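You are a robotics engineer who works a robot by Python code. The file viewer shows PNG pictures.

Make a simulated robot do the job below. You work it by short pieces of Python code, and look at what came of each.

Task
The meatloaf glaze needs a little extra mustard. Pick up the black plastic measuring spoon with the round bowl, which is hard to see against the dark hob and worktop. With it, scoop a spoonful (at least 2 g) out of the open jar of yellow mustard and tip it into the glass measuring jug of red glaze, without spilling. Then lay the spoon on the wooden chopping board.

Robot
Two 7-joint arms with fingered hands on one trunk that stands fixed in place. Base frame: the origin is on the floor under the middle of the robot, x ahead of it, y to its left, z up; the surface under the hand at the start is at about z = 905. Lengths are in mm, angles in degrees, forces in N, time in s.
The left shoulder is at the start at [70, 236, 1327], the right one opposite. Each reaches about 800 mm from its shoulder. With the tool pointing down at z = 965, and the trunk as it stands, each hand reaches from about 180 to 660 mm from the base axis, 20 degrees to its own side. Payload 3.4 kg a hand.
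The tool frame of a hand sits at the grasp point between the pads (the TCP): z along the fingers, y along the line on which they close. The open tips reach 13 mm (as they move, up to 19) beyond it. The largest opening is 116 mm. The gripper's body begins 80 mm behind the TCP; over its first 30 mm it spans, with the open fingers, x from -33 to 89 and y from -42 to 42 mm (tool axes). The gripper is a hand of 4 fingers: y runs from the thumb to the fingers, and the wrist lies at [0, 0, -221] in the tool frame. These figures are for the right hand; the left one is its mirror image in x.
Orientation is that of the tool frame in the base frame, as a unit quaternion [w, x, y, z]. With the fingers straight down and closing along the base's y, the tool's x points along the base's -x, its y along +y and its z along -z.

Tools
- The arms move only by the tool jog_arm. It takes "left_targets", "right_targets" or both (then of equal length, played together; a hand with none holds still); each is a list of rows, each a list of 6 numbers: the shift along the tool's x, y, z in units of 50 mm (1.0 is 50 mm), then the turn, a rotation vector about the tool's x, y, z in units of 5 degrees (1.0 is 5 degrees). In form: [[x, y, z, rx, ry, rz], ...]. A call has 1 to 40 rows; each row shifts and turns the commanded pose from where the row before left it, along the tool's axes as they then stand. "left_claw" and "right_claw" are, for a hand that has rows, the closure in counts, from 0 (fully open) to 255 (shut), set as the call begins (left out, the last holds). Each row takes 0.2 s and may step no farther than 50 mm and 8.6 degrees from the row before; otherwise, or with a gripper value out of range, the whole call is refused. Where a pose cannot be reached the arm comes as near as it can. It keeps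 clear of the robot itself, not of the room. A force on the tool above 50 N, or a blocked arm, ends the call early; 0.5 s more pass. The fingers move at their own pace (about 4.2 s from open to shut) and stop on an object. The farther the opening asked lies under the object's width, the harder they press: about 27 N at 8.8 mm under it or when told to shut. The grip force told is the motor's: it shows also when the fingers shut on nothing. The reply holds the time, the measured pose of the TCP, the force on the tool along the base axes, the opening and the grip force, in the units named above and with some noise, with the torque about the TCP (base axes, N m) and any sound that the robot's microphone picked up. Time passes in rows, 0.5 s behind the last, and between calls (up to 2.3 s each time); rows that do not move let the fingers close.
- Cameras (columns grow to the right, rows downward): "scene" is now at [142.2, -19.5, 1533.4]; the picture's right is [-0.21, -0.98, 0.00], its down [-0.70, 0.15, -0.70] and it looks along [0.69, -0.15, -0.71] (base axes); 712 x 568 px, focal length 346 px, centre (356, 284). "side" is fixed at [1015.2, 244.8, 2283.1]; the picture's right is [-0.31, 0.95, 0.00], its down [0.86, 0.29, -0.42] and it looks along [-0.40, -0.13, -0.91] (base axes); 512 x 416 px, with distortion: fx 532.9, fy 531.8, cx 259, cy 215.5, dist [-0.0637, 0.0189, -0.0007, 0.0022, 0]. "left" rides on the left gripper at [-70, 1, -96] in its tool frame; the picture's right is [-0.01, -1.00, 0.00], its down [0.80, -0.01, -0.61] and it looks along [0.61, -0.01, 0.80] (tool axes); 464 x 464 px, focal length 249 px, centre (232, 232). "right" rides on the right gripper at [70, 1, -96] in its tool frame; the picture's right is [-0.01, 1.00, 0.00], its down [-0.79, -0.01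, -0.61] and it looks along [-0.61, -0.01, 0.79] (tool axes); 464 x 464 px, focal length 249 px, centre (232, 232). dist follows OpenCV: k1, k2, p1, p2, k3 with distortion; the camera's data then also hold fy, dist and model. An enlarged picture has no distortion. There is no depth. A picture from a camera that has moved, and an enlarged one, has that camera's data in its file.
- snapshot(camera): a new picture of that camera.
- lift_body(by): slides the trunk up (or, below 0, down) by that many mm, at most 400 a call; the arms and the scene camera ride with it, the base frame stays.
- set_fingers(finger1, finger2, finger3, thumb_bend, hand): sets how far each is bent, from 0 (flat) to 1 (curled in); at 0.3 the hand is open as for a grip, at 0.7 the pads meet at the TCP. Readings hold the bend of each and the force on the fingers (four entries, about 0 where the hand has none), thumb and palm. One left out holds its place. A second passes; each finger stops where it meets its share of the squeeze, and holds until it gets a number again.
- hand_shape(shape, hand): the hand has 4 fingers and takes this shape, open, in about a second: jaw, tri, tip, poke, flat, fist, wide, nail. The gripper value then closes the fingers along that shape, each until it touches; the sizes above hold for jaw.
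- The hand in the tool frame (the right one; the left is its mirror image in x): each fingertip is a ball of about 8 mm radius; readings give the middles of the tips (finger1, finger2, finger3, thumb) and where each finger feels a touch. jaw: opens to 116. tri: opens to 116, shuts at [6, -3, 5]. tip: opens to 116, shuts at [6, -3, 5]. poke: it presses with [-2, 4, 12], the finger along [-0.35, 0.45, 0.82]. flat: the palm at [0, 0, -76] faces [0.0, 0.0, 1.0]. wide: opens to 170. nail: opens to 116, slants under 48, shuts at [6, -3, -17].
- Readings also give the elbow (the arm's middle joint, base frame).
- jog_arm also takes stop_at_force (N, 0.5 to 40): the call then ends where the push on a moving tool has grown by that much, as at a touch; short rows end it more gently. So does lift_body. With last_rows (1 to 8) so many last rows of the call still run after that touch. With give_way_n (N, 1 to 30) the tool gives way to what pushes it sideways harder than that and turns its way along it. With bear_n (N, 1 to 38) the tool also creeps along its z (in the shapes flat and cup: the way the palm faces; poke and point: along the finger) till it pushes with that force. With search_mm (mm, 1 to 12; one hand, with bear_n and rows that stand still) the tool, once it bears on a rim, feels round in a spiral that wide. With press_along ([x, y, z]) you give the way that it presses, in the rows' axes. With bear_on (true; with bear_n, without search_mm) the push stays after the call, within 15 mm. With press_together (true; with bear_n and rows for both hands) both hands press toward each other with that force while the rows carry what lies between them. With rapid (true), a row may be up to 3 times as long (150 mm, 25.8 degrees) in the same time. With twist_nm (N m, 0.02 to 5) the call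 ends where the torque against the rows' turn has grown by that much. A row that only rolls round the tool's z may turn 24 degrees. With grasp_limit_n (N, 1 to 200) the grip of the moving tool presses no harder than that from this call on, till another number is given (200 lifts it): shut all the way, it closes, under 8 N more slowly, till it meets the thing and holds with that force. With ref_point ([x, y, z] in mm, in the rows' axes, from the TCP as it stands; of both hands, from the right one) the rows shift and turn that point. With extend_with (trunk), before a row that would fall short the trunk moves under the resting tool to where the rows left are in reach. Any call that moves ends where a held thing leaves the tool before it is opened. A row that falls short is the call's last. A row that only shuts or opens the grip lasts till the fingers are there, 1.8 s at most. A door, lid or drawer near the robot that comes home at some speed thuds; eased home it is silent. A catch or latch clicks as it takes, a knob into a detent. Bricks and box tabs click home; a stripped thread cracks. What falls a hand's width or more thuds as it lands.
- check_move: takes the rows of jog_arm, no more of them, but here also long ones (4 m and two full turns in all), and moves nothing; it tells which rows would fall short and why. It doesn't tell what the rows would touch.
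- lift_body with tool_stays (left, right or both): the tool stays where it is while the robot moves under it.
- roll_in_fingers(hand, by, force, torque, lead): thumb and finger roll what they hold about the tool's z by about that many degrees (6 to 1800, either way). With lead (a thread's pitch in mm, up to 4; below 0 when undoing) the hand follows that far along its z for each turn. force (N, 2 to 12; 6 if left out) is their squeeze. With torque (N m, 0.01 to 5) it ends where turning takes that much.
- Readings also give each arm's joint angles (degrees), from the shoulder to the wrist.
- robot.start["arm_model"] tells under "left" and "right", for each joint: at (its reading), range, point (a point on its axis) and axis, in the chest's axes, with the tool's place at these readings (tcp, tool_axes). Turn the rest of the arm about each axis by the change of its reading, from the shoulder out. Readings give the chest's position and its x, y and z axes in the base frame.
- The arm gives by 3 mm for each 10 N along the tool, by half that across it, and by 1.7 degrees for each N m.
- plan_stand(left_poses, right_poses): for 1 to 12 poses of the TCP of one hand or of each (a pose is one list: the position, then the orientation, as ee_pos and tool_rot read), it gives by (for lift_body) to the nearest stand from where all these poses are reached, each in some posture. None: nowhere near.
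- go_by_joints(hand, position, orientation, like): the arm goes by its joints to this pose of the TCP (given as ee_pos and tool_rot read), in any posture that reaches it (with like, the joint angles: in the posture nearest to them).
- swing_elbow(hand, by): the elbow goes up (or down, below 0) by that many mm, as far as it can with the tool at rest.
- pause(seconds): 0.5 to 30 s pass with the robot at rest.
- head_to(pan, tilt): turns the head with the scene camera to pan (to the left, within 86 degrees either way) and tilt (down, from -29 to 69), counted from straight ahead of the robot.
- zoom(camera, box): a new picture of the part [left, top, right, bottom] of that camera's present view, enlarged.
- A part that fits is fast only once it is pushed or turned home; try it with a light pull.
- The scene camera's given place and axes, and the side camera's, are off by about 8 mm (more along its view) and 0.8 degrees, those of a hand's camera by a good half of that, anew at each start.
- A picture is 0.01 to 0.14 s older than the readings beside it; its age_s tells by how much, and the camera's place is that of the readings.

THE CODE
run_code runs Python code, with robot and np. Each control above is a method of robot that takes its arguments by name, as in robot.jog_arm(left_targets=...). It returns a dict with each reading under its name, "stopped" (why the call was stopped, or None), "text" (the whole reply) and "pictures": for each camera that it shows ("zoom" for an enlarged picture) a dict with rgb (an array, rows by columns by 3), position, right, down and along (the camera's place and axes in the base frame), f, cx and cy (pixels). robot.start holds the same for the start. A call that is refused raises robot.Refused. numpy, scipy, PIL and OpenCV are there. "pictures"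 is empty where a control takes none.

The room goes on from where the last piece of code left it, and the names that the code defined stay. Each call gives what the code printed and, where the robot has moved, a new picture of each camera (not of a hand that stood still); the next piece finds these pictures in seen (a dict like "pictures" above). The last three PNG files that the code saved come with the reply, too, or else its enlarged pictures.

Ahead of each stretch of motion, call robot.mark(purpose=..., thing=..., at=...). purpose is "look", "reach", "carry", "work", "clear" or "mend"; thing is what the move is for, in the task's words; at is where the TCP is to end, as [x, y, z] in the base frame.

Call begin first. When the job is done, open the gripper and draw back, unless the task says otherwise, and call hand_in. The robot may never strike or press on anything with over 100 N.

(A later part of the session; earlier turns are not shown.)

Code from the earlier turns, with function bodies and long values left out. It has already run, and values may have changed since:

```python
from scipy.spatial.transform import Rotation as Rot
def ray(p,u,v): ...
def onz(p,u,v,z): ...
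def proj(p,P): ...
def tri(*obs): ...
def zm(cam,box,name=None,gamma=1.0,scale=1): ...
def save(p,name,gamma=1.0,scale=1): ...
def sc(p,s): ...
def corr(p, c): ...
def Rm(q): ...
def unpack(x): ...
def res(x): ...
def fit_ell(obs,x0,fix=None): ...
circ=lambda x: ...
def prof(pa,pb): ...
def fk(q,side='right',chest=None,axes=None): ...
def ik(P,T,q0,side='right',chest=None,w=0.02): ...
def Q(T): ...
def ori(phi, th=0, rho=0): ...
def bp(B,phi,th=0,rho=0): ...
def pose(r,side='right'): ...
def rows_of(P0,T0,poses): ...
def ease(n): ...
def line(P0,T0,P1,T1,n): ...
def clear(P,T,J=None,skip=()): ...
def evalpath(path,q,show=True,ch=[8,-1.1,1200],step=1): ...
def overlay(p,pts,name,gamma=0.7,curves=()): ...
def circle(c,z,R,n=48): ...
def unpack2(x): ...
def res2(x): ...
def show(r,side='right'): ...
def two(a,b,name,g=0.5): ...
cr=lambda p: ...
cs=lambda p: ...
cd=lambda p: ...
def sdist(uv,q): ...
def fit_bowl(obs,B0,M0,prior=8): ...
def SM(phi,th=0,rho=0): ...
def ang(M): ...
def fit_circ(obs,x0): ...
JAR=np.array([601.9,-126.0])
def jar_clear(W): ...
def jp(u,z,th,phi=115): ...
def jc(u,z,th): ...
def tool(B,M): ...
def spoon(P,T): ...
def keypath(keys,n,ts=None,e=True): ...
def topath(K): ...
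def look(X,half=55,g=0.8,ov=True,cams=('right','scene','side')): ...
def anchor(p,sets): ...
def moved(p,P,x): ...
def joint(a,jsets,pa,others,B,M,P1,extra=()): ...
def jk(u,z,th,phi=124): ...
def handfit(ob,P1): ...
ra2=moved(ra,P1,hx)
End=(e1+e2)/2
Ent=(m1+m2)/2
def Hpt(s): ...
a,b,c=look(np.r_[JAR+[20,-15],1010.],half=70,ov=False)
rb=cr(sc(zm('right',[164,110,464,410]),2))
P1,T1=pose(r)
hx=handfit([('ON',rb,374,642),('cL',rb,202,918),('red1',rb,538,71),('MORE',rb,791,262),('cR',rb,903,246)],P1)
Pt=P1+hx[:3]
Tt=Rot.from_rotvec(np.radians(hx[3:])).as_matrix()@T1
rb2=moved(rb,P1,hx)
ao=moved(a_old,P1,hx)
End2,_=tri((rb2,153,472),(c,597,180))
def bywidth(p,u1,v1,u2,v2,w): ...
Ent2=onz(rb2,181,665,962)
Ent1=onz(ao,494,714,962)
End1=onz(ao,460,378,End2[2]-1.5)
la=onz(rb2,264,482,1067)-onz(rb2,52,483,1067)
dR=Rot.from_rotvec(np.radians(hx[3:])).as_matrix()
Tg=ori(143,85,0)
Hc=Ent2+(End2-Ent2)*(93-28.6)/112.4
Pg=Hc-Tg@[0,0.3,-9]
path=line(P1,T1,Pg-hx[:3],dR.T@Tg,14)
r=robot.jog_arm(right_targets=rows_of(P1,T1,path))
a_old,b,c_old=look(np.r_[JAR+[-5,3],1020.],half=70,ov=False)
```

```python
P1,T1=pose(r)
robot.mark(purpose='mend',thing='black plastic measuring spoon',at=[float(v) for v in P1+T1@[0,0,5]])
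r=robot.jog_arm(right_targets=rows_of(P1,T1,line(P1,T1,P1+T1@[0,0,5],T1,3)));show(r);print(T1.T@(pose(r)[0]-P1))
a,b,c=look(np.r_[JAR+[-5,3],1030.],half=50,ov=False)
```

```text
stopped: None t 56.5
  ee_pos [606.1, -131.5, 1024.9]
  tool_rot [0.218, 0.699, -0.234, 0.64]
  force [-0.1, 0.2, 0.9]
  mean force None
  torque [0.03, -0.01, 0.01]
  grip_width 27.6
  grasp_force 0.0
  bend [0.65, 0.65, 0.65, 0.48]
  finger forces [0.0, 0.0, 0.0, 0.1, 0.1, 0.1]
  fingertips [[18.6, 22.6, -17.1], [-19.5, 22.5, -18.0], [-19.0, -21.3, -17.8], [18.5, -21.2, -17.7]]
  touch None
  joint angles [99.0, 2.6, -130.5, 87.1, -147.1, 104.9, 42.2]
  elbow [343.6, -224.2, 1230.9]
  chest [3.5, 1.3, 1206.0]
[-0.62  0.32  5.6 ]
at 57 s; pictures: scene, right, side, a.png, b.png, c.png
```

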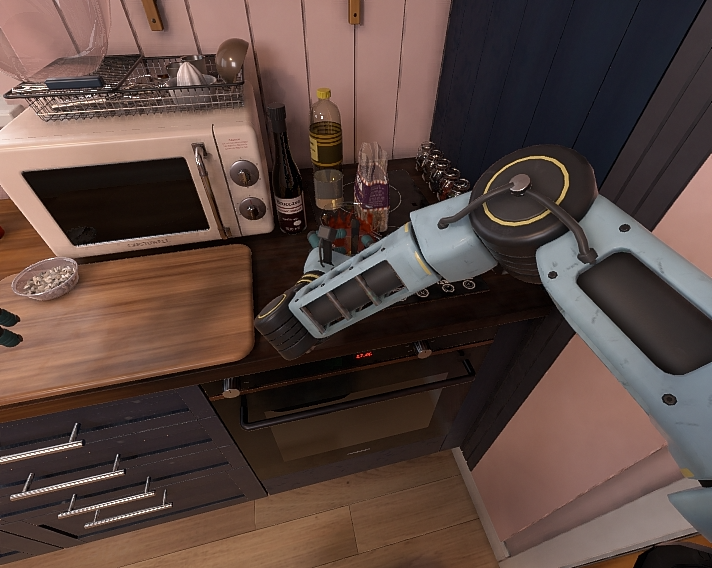

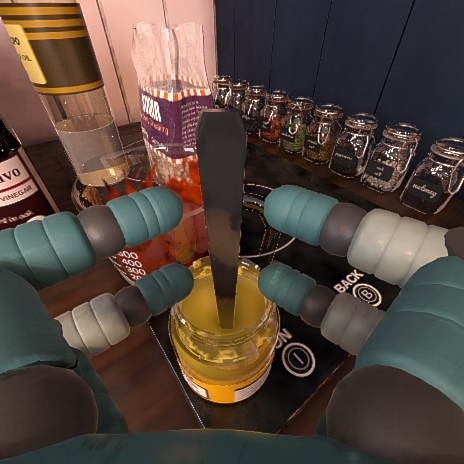

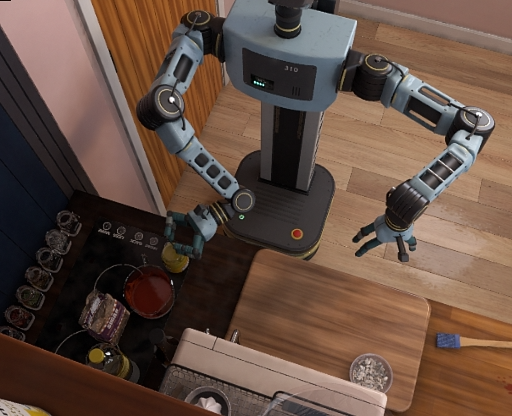

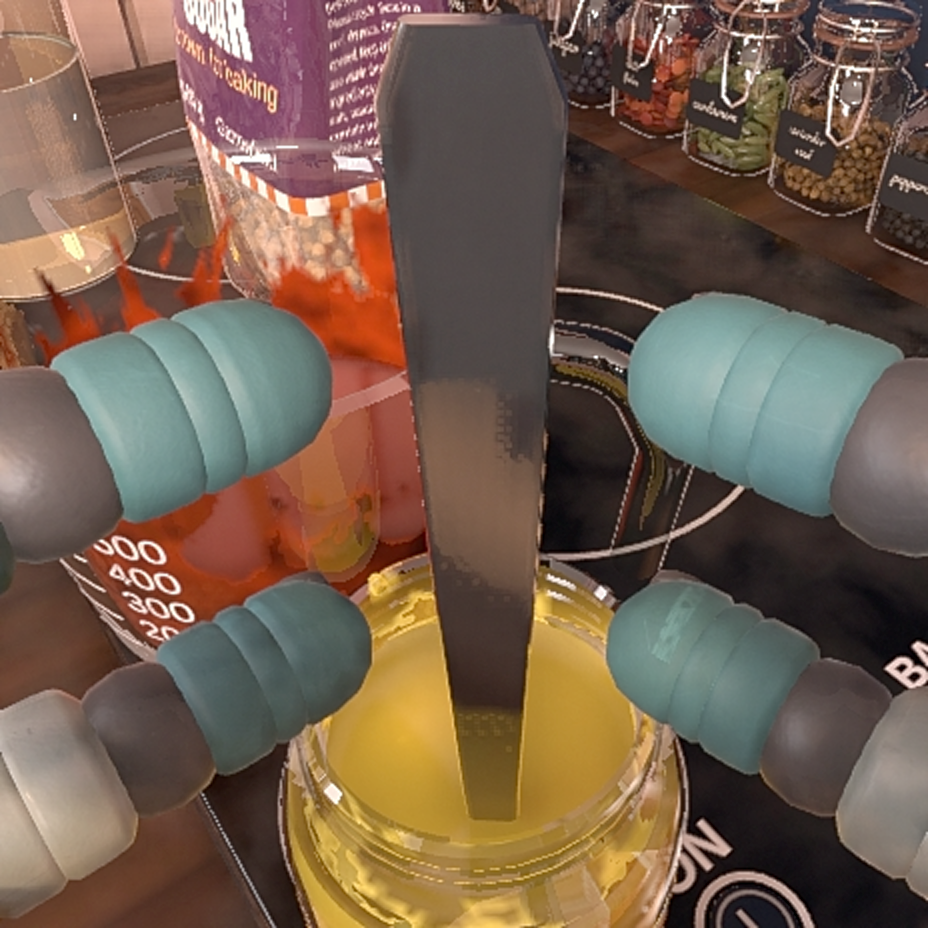

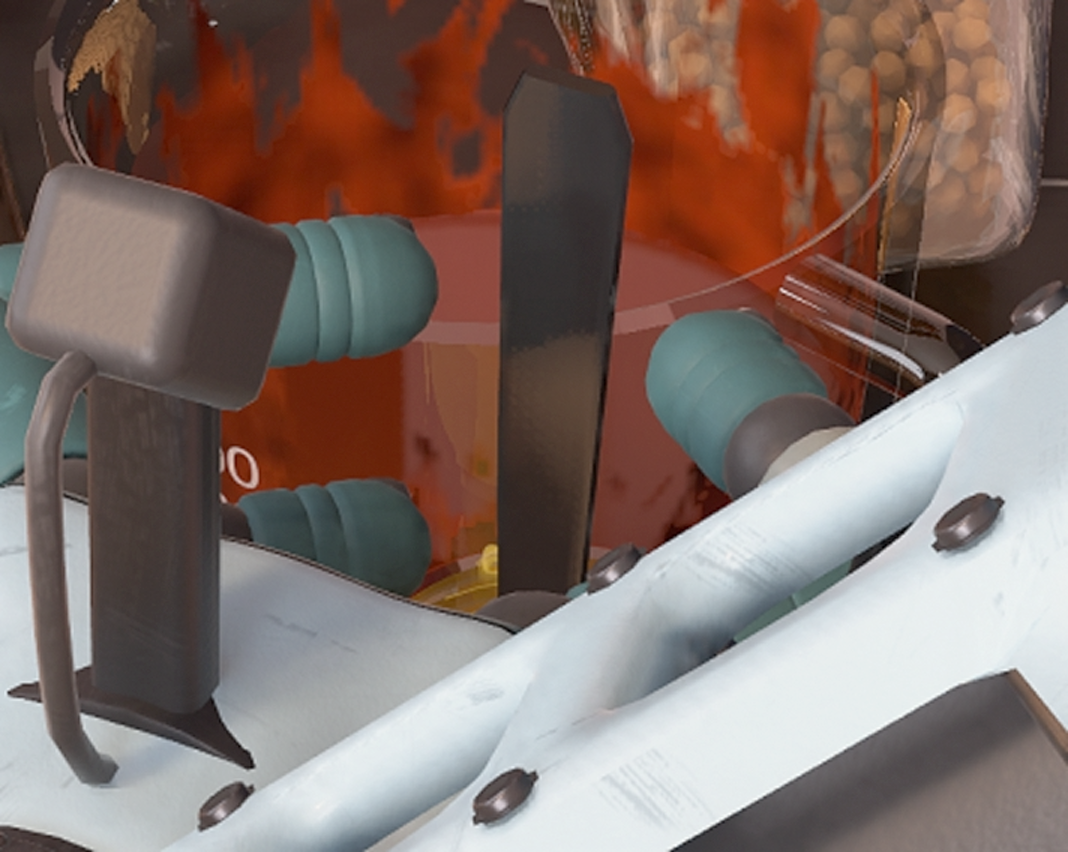

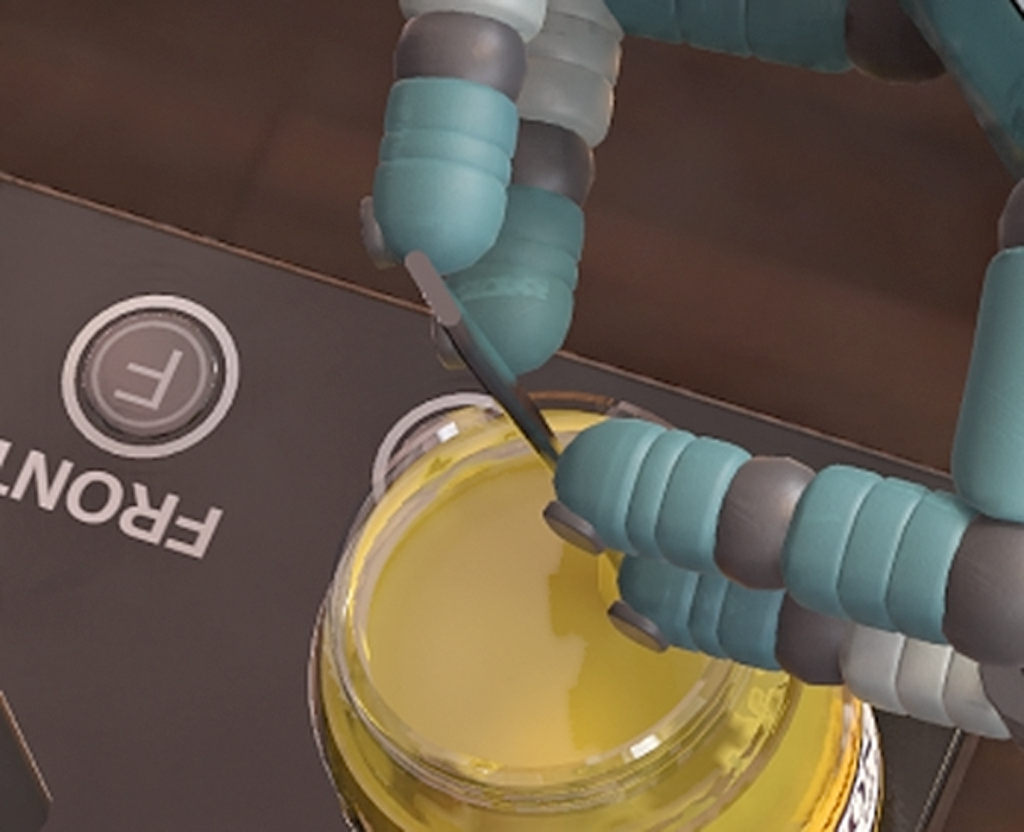

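```python
r=robot.jog_arm(right_targets=[[0]*6]*5,right_claw=255,grasp_limit_n=16);show(r)
a,b,c=look(np.r_[JAR+[-5,3],1030.],half=50,ov=False)
```

```text
stopped: None t 59.0
  ee_pos [606.3, -131.9, 1024.8]
  tool_rot [0.218, 0.699, -0.234, 0.64]
  force [-0.4, -0.2, 0.1]
  mean force [-0.05, -0.02, -0.07]
  torque [-0.01, 0.0, -0.02]
  grip_width 0.1
  grasp_force 3.1
  bend [0.76, 0.76, 0.76, 0.55]
  finger forces [0.1, 0.0, 0.1, 0.1, 0.1, 0.1]
  fingertips [[18.6, 7.9, -17.8], [-18.6, 8.2, -17.7], [-19.2, -6.5, -17.5], [20.0, -6.0, -18.0]]
  touch None
  joint angles [99.0, 2.7, -130.5, 87.1, -147.2, 104.8, 42.2]
  elbow [343.6, -224.2, 1230.9]
  chest [3.5, 1.2, 1206.0]
at 60 s; pictures: scene, right, side, a.png, b.png, c.png
```

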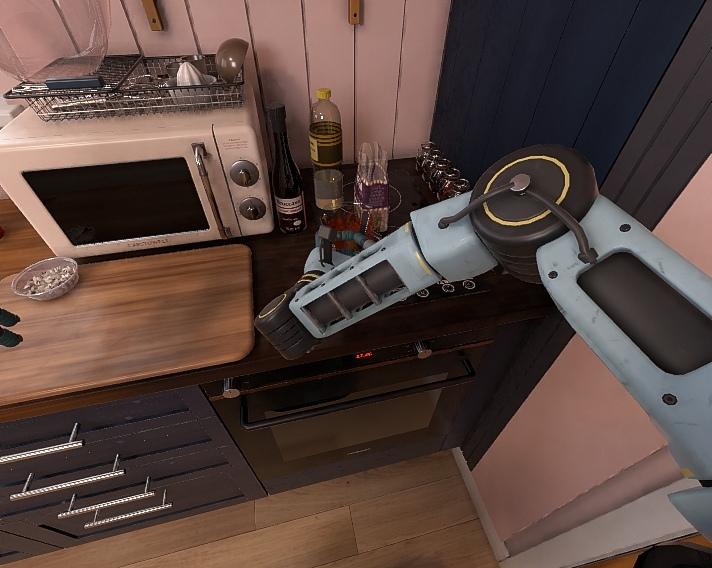

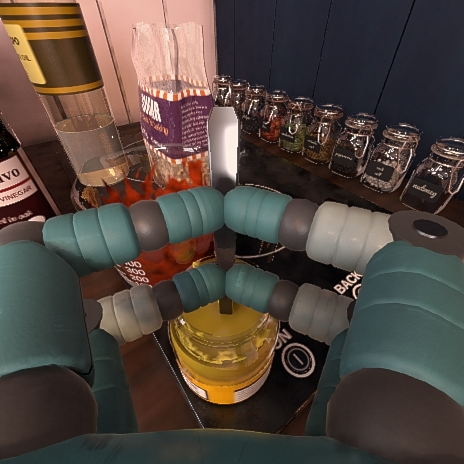

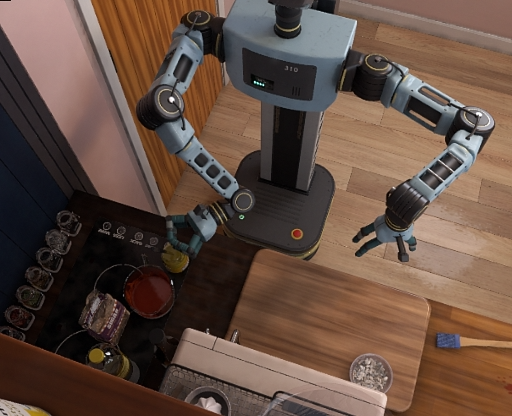

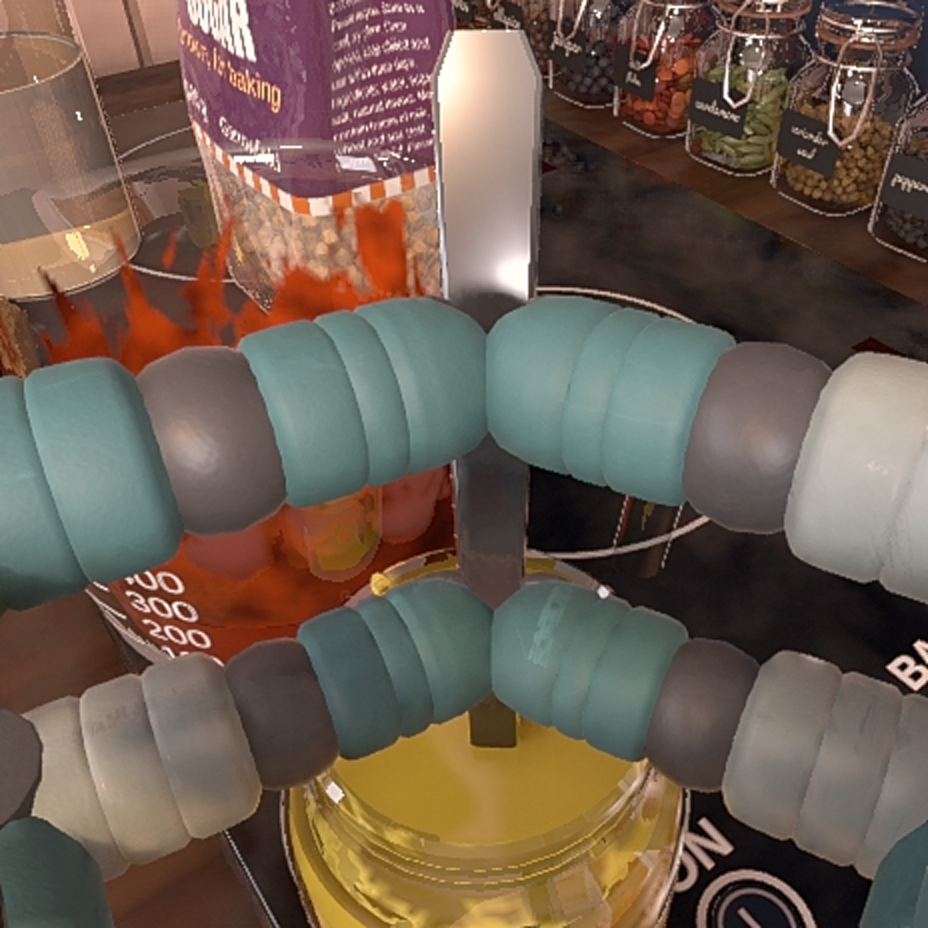

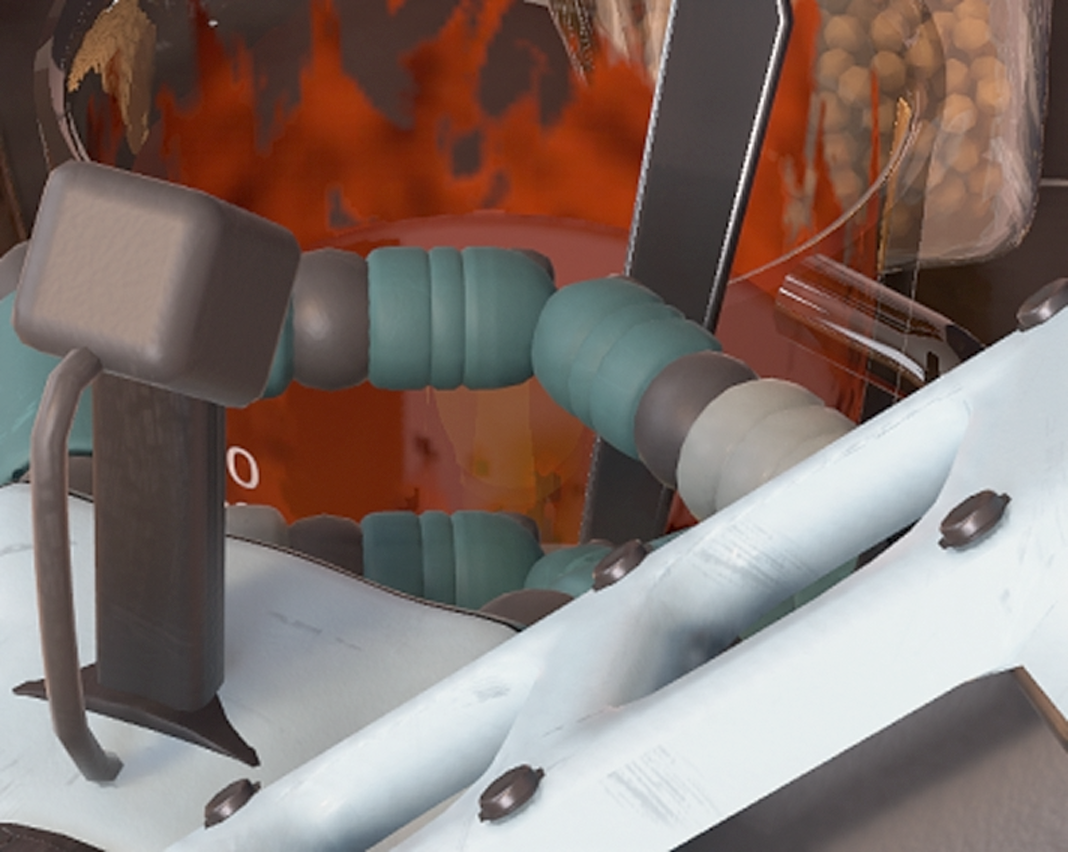

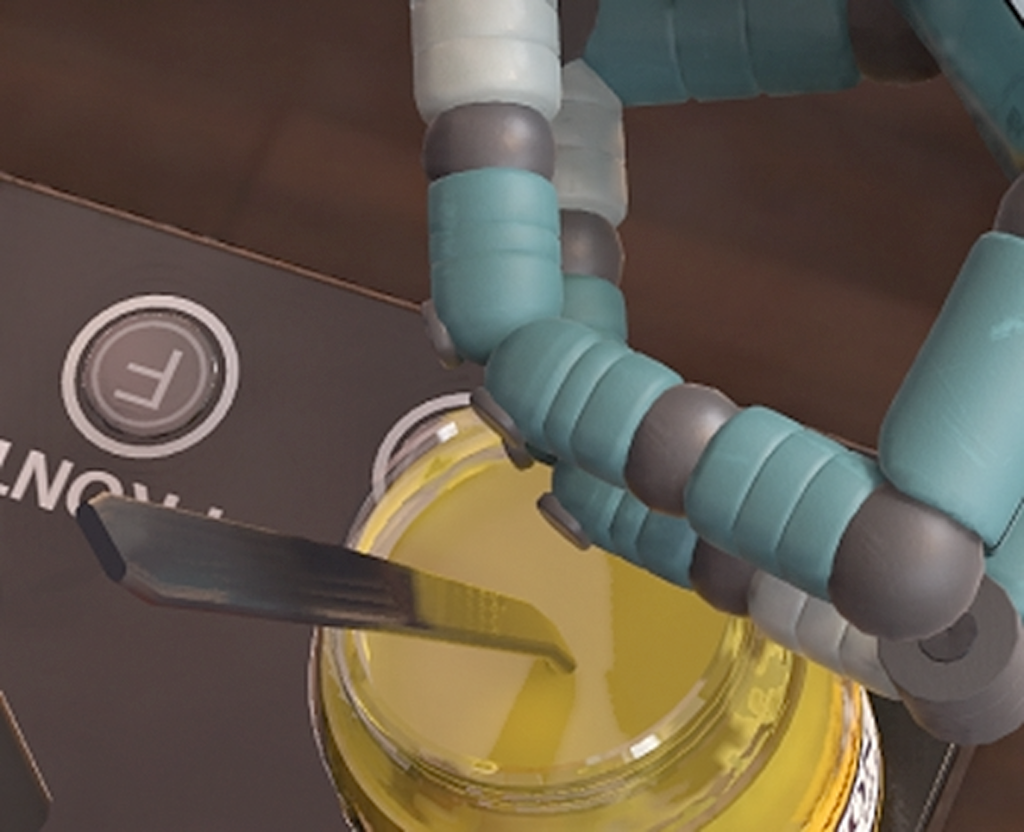

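```python
a_old=a
a,b,c=look(np.r_[JAR+[-5,3],1030.],half=50,ov=False)
ra=cr(sc(zm('right',[110,90,460,440]),2));save(ra,'b.png',0.6)
two(a_old,a,'a.png');save(c,'c.png',0.6)
```

```text
at 61 s; pictures: b.png, a.png, c.png
```

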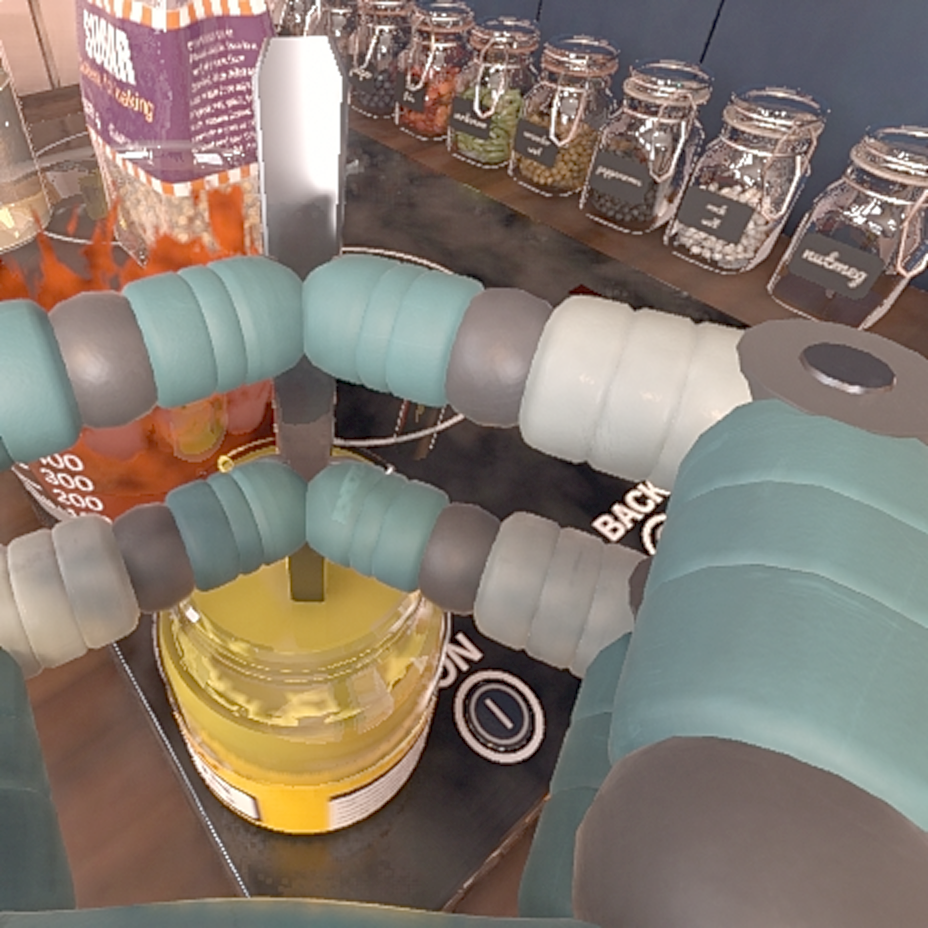

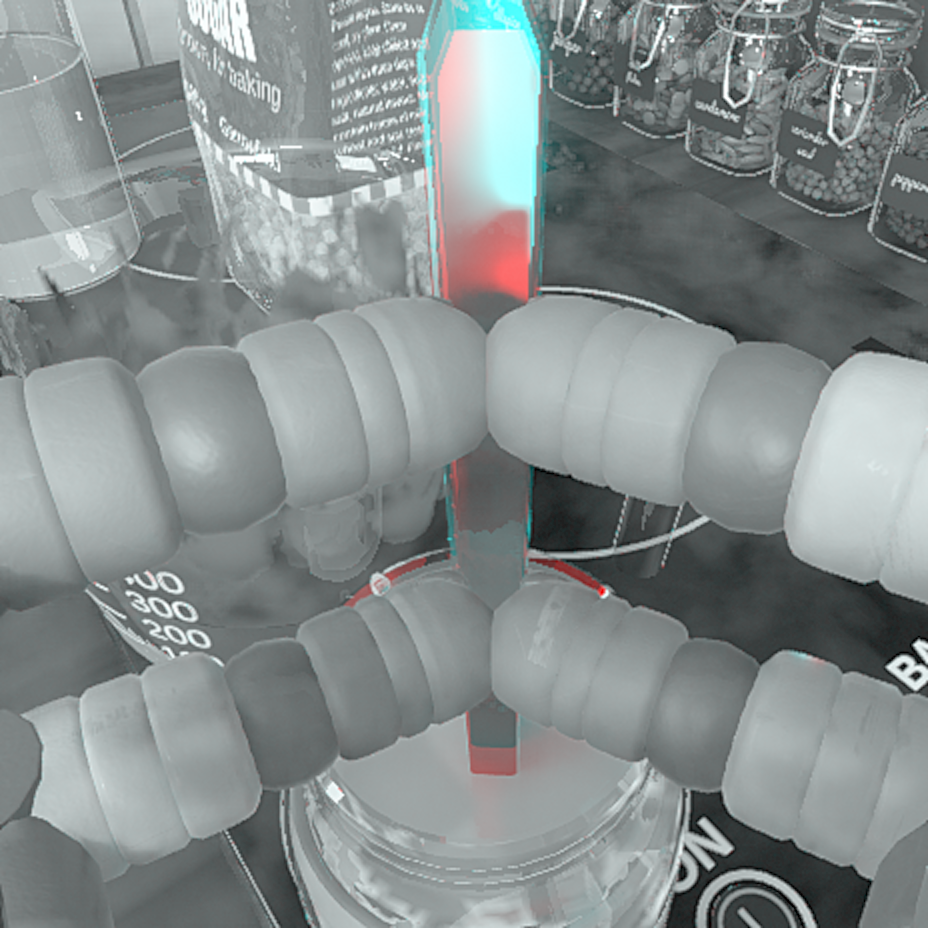

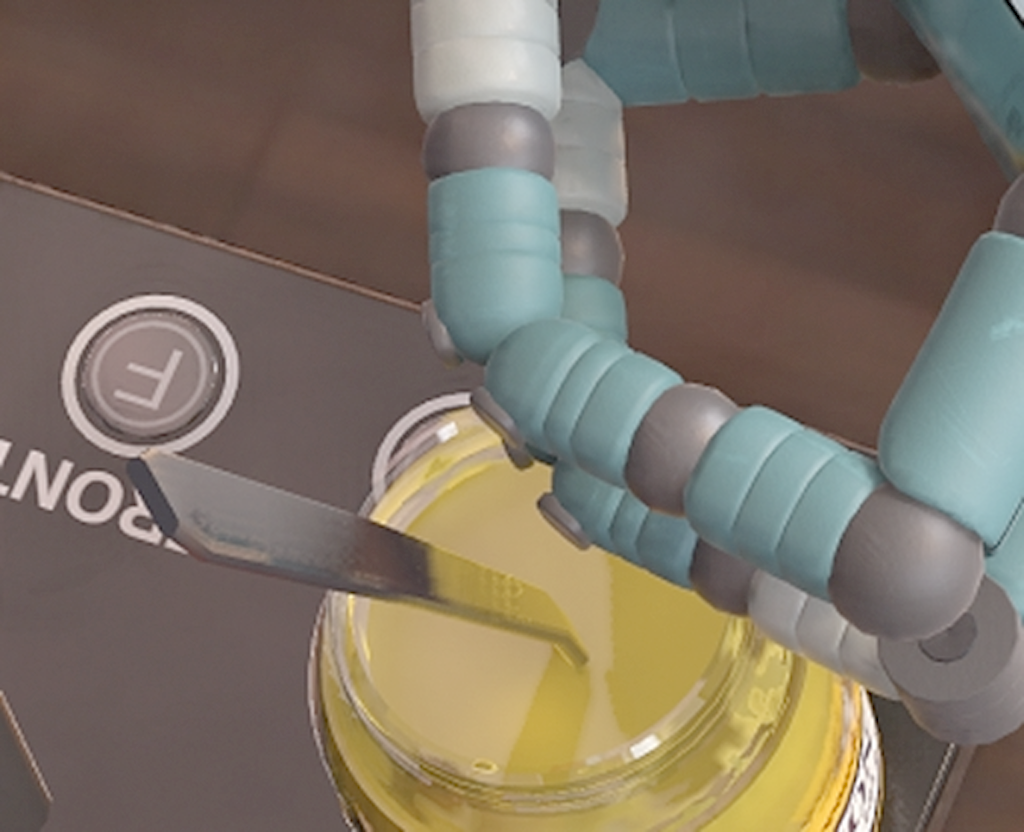

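```python
P1,T1=pose(r)
robot.mark(purpose='mend',thing='black plastic measuring spoon',at=[float(v) for v in P1+T1@[0,0,4]])
r=robot.jog_arm(right_targets=rows_of(P1,T1,line(P1,T1,P1+T1@[0,0,4],T1,5)),right_claw=195);show(r)
r=robot.pause(seconds=5)
a,b,c=look(np.r_[JAR+[-5,3],1030.],half=50,ov=False)
```

```text
stopped: None t 63.0
  ee_pos [610.1, -133.7, 1024.7]
  tool_rot [0.218, 0.699, -0.234, 0.64]
  force [0.0, -0.1, -0.2]
  mean force None
  torque [0.01, -0.01, -0.03]
  grip_width 27.5
  grasp_force 0.0
  bend [0.65, 0.64, 0.64, 0.48]
  finger forces [0.0, 0.0, 0.0, 0.0, 0.0, 0.1]
  fingertips [[18.9, 21.0, -16.7], [-18.4, 22.0, -17.0], [-19.3, -22.0, -17.1], [18.6, -22.2, -17.2]]
  touch None
  joint angles [99.0, 2.9, -130.7, 86.7, -147.3, 104.2, 42.1]
  elbow [345.5, -227.7, 1228.7]
  chest [3.5, 1.3, 1206.0]
at 68 s; pictures: scene, right, side, a.png, b.png, c.png
```

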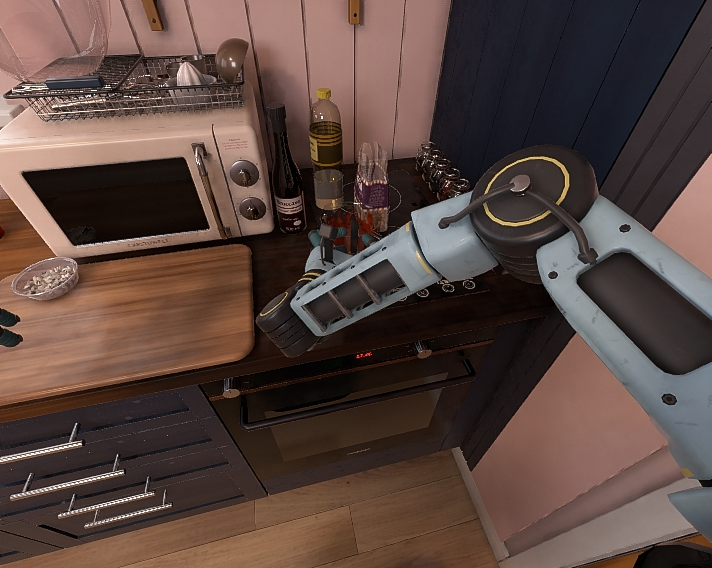

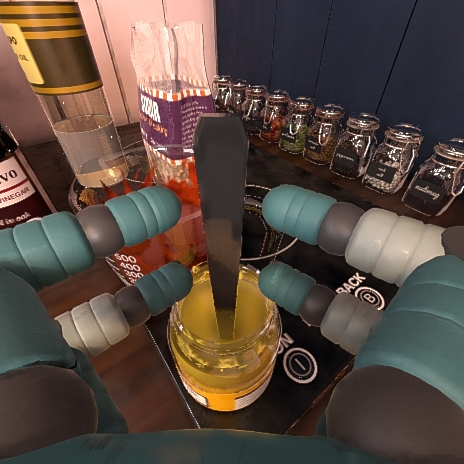

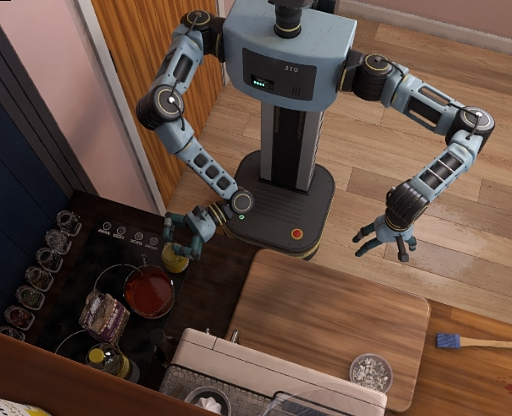

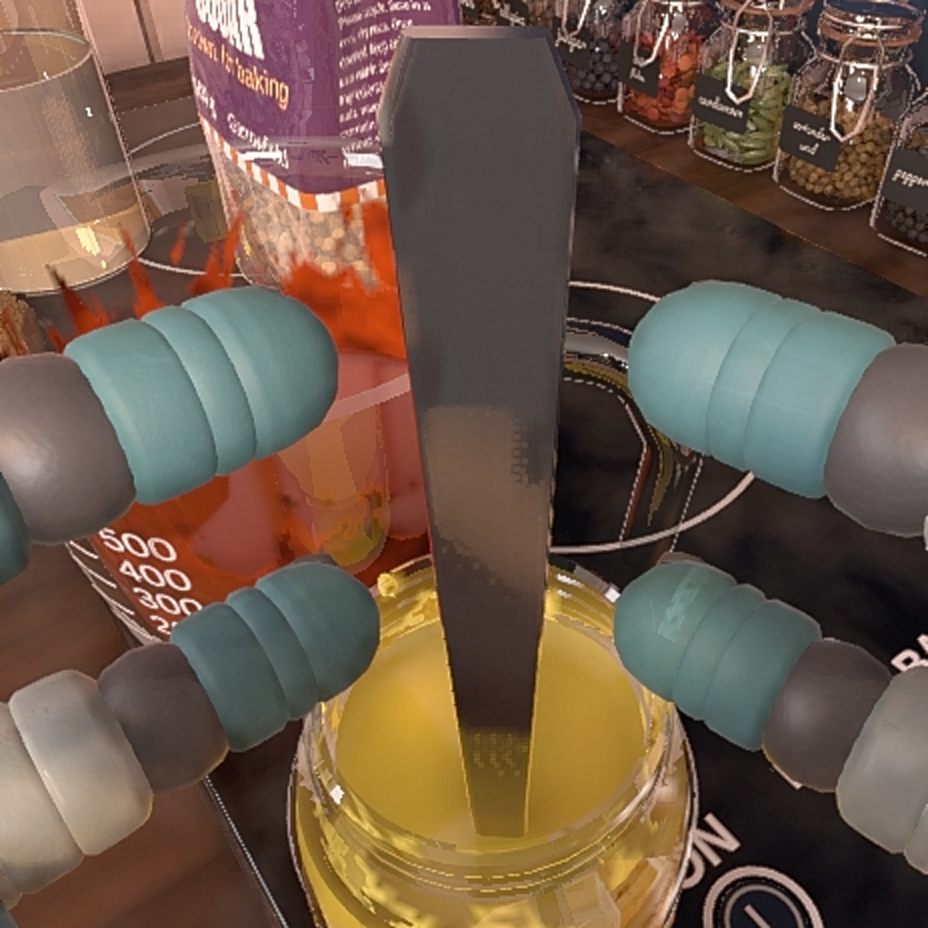

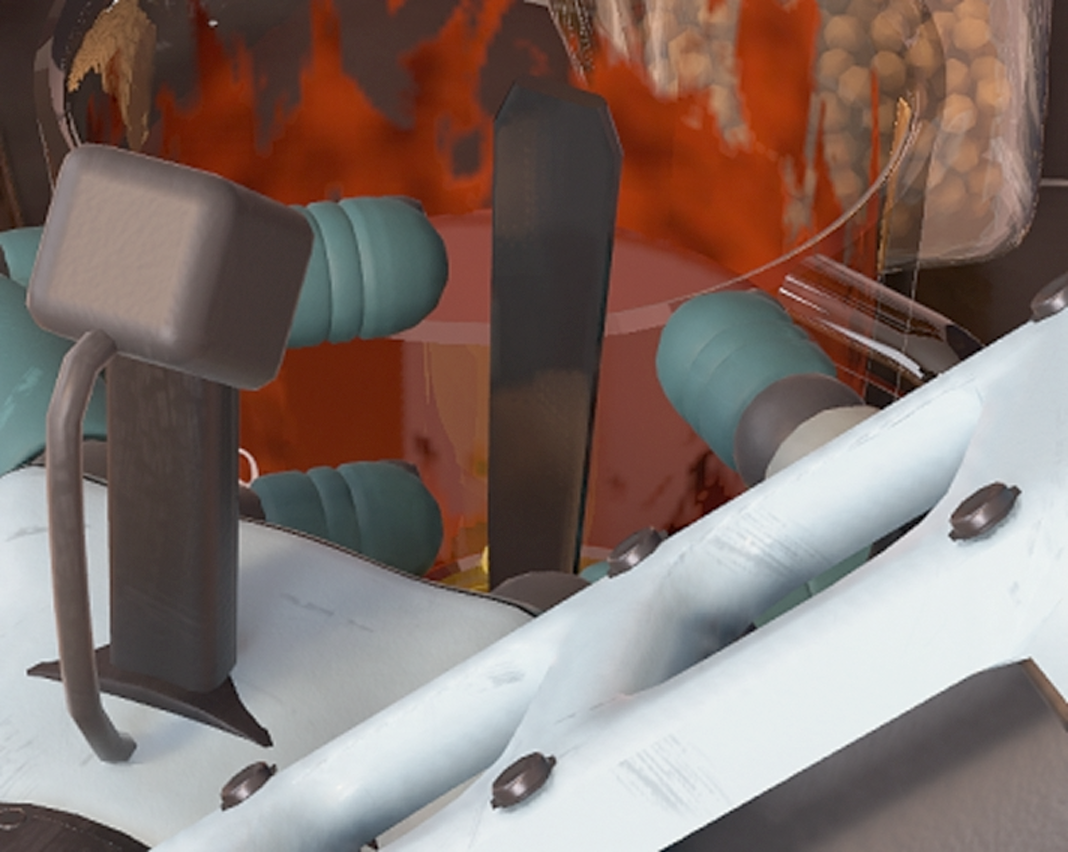

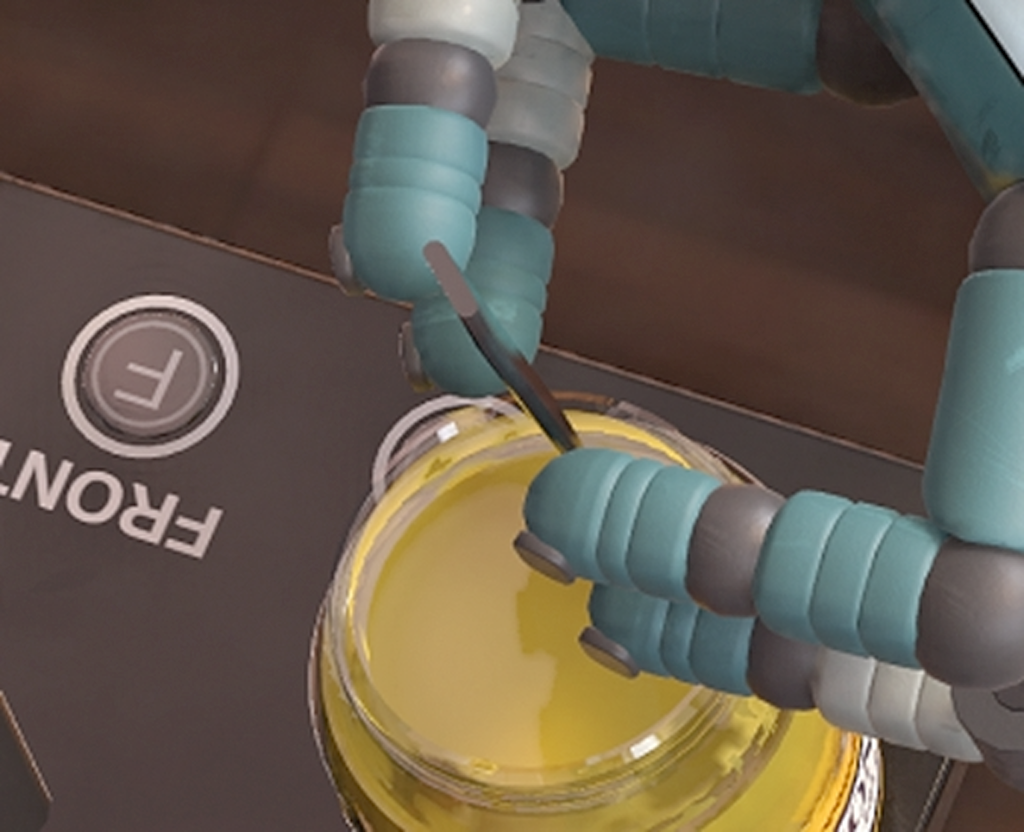

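```python
P1,T1=pose(r)
T2=T1@Rot.from_euler('y',1.0,degrees=True).as_matrix();print(ang(T1@np.diag([-1,1,-1.])),ang(T2@np.diag([-1,1,-1.])))
P2=P1+T1@[0,0,-2.3]
robot.mark(purpose='mend',thing='black plastic measuring spoon',at=[float(v) for v in P2])
r=robot.jog_arm(right_targets=rows_of(P1,T1,line(P1,T1,P2,T2,3)),right_claw=211);show(r);print(T1.T@(pose(r)[0]-P1))
a,b,c=look(np.r_[JAR+[-5,3],1030.],half=50,ov=False)
dz=cd(sc(zm('side',[158,232,190,258]),2));save(dz,'c.png',0.7)
```

```text
[146.17  85.05   3.48] [147.05  86.04   4.36]
stopped: None t 69.2
  ee_pos [608.9, -133.5, 1024.5]
  tool_rot [0.219, 0.693, -0.23, 0.647]
  force [-0.3, 1.4, 0.1]
  mean force None
  torque [0.02, 0.02, 0.01]
  grip_width 20.1
  grasp_force 0.1
  bend [0.69, 0.69, 0.69, 0.48]
  finger forces [0.1, 0.0, 0.0, 0.0, 0.0, 0.0]
  fingertips [[19.0, 17.0, -17.4], [-18.9, 17.2, -17.6], [-19.0, -16.9, -18.1], [18.7, -18.4, -16.8]]
  touch None
  joint angles [98.7, 2.3, -131.3, 86.5, -147.9, 104.9, 42.5]
  elbow [345.2, -226.7, 1228.6]
  chest [3.5, 1.2, 1206.0]
[ 0.07  1.46 -0.28]
at 69 s; pictures: scene, right, side, a.png, b.png, c.png
```

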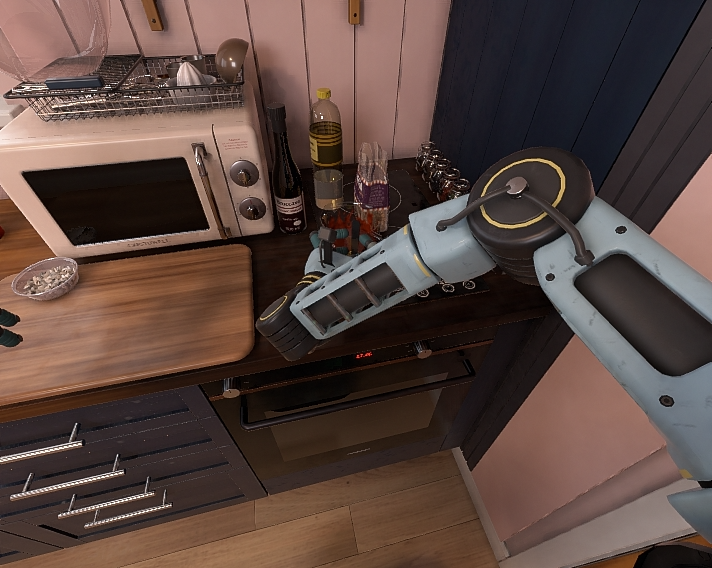

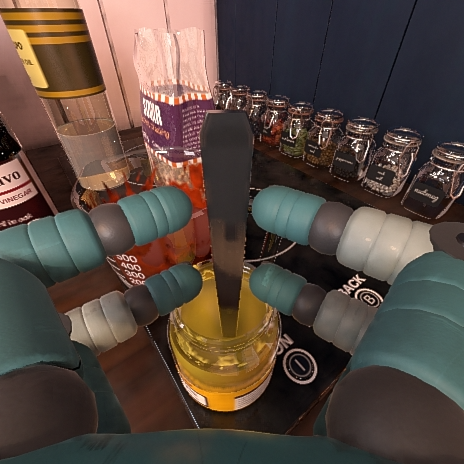

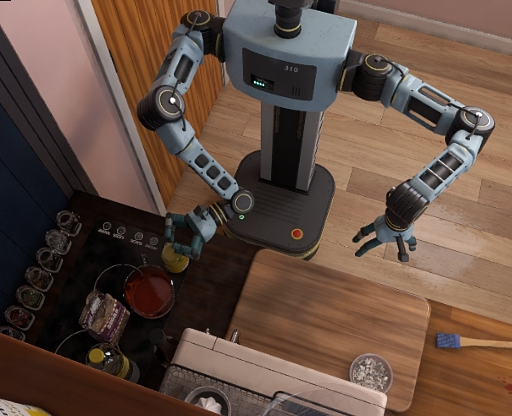

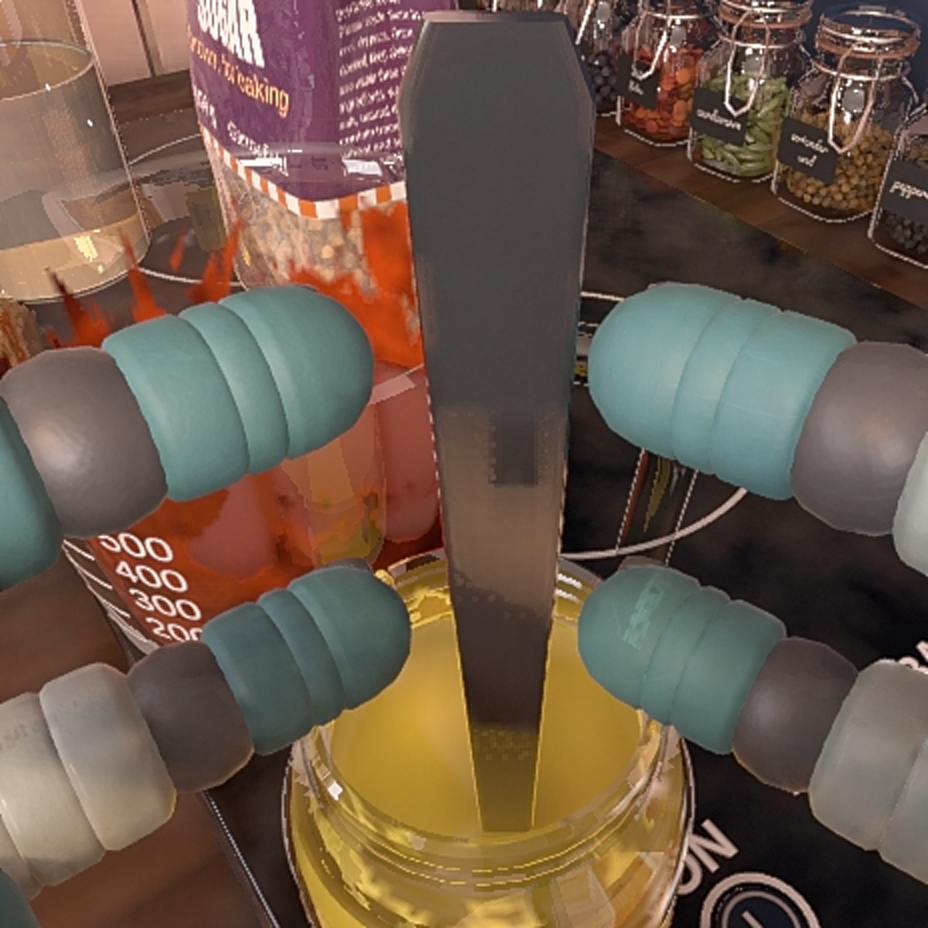

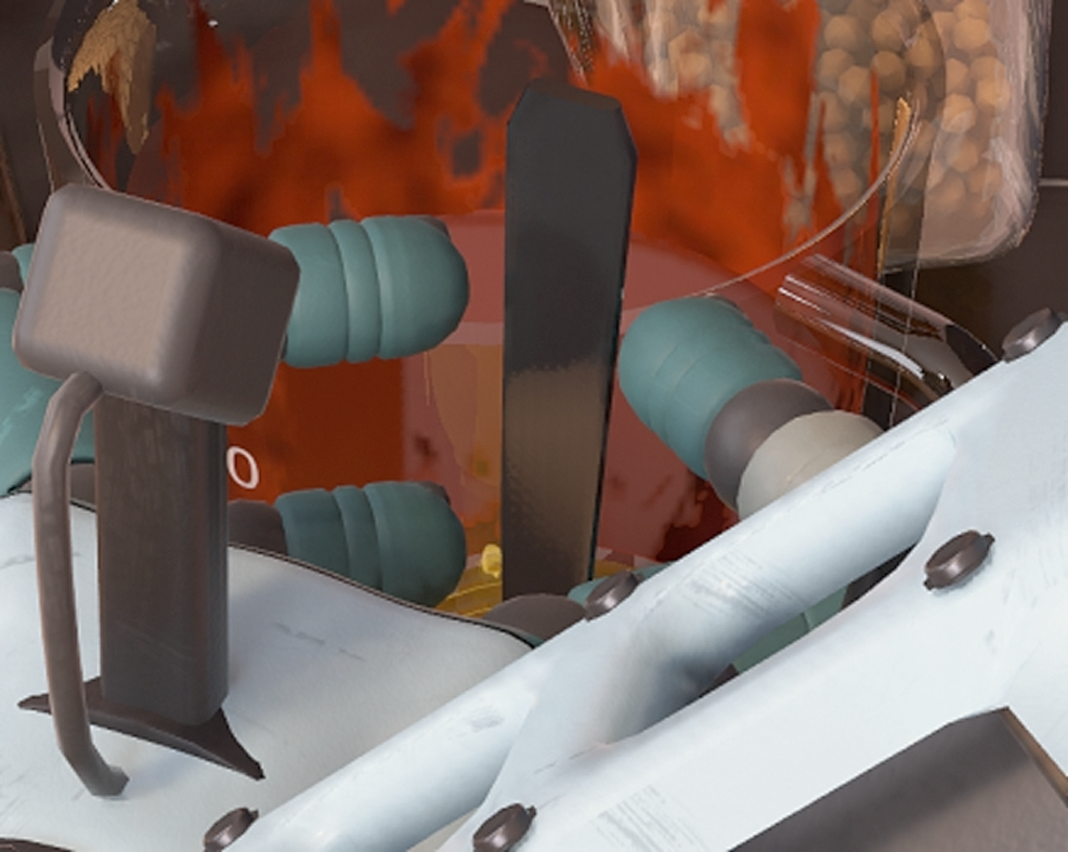

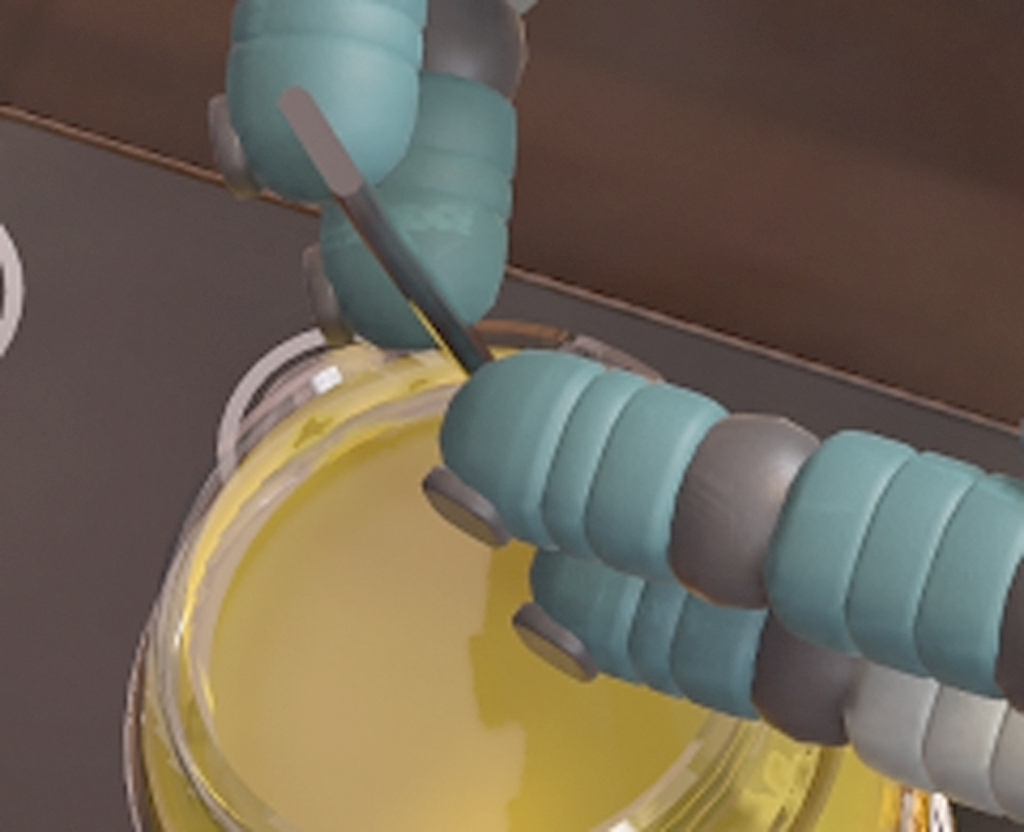

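```python
r=robot.jog_arm(right_targets=[[0]*6]*8,right_claw=255,grasp_limit_n=7.5);show(r)
a,b,c=look(np.r_[JAR+[-5,3],1030.],half=50,ov=False)
dz=cd(sc(zm('side',[158,232,190,258]),2));save(dz,'c.png',0.7)
```

```text
stopped: None t 71.8
  ee_pos [608.9, -133.3, 1024.5]
  tool_rot [0.219, 0.693, -0.23, 0.647]
  force [-1.2, -0.4, 0.1]
  mean force [-0.09, 0.13, 0.0]
  torque [-0.01, 0.0, 0.01]
  grip_width 9.3
  grasp_force 7.3
  bend [0.72, 0.73, 0.73, 0.48]
  finger forces [6.4, 5.6, 5.7, 0.1, 6.4, 0.1]
  fingertips [[18.7, 13.1, -17.7], [-19.3, 12.3, -17.4], [-19.1, -11.2, -17.8], [19.6, -12.1, -17.9]]
  touch [[19.0, 6.5, -17.4], [-18.0, 5.7, -18.2], [-18.1, -5.1, -17.6], [19.2, -7.1, -18.1]]
  joint angles [98.6, 2.3, -131.3, 86.5, -147.9, 104.9, 42.5]
  elbow [342.8, -225.1, 1230.0]
  chest [3.5, 1.2, 1206.0]
at 72 s; pictures: scene, right, side, a.png, b.png, c.png
```

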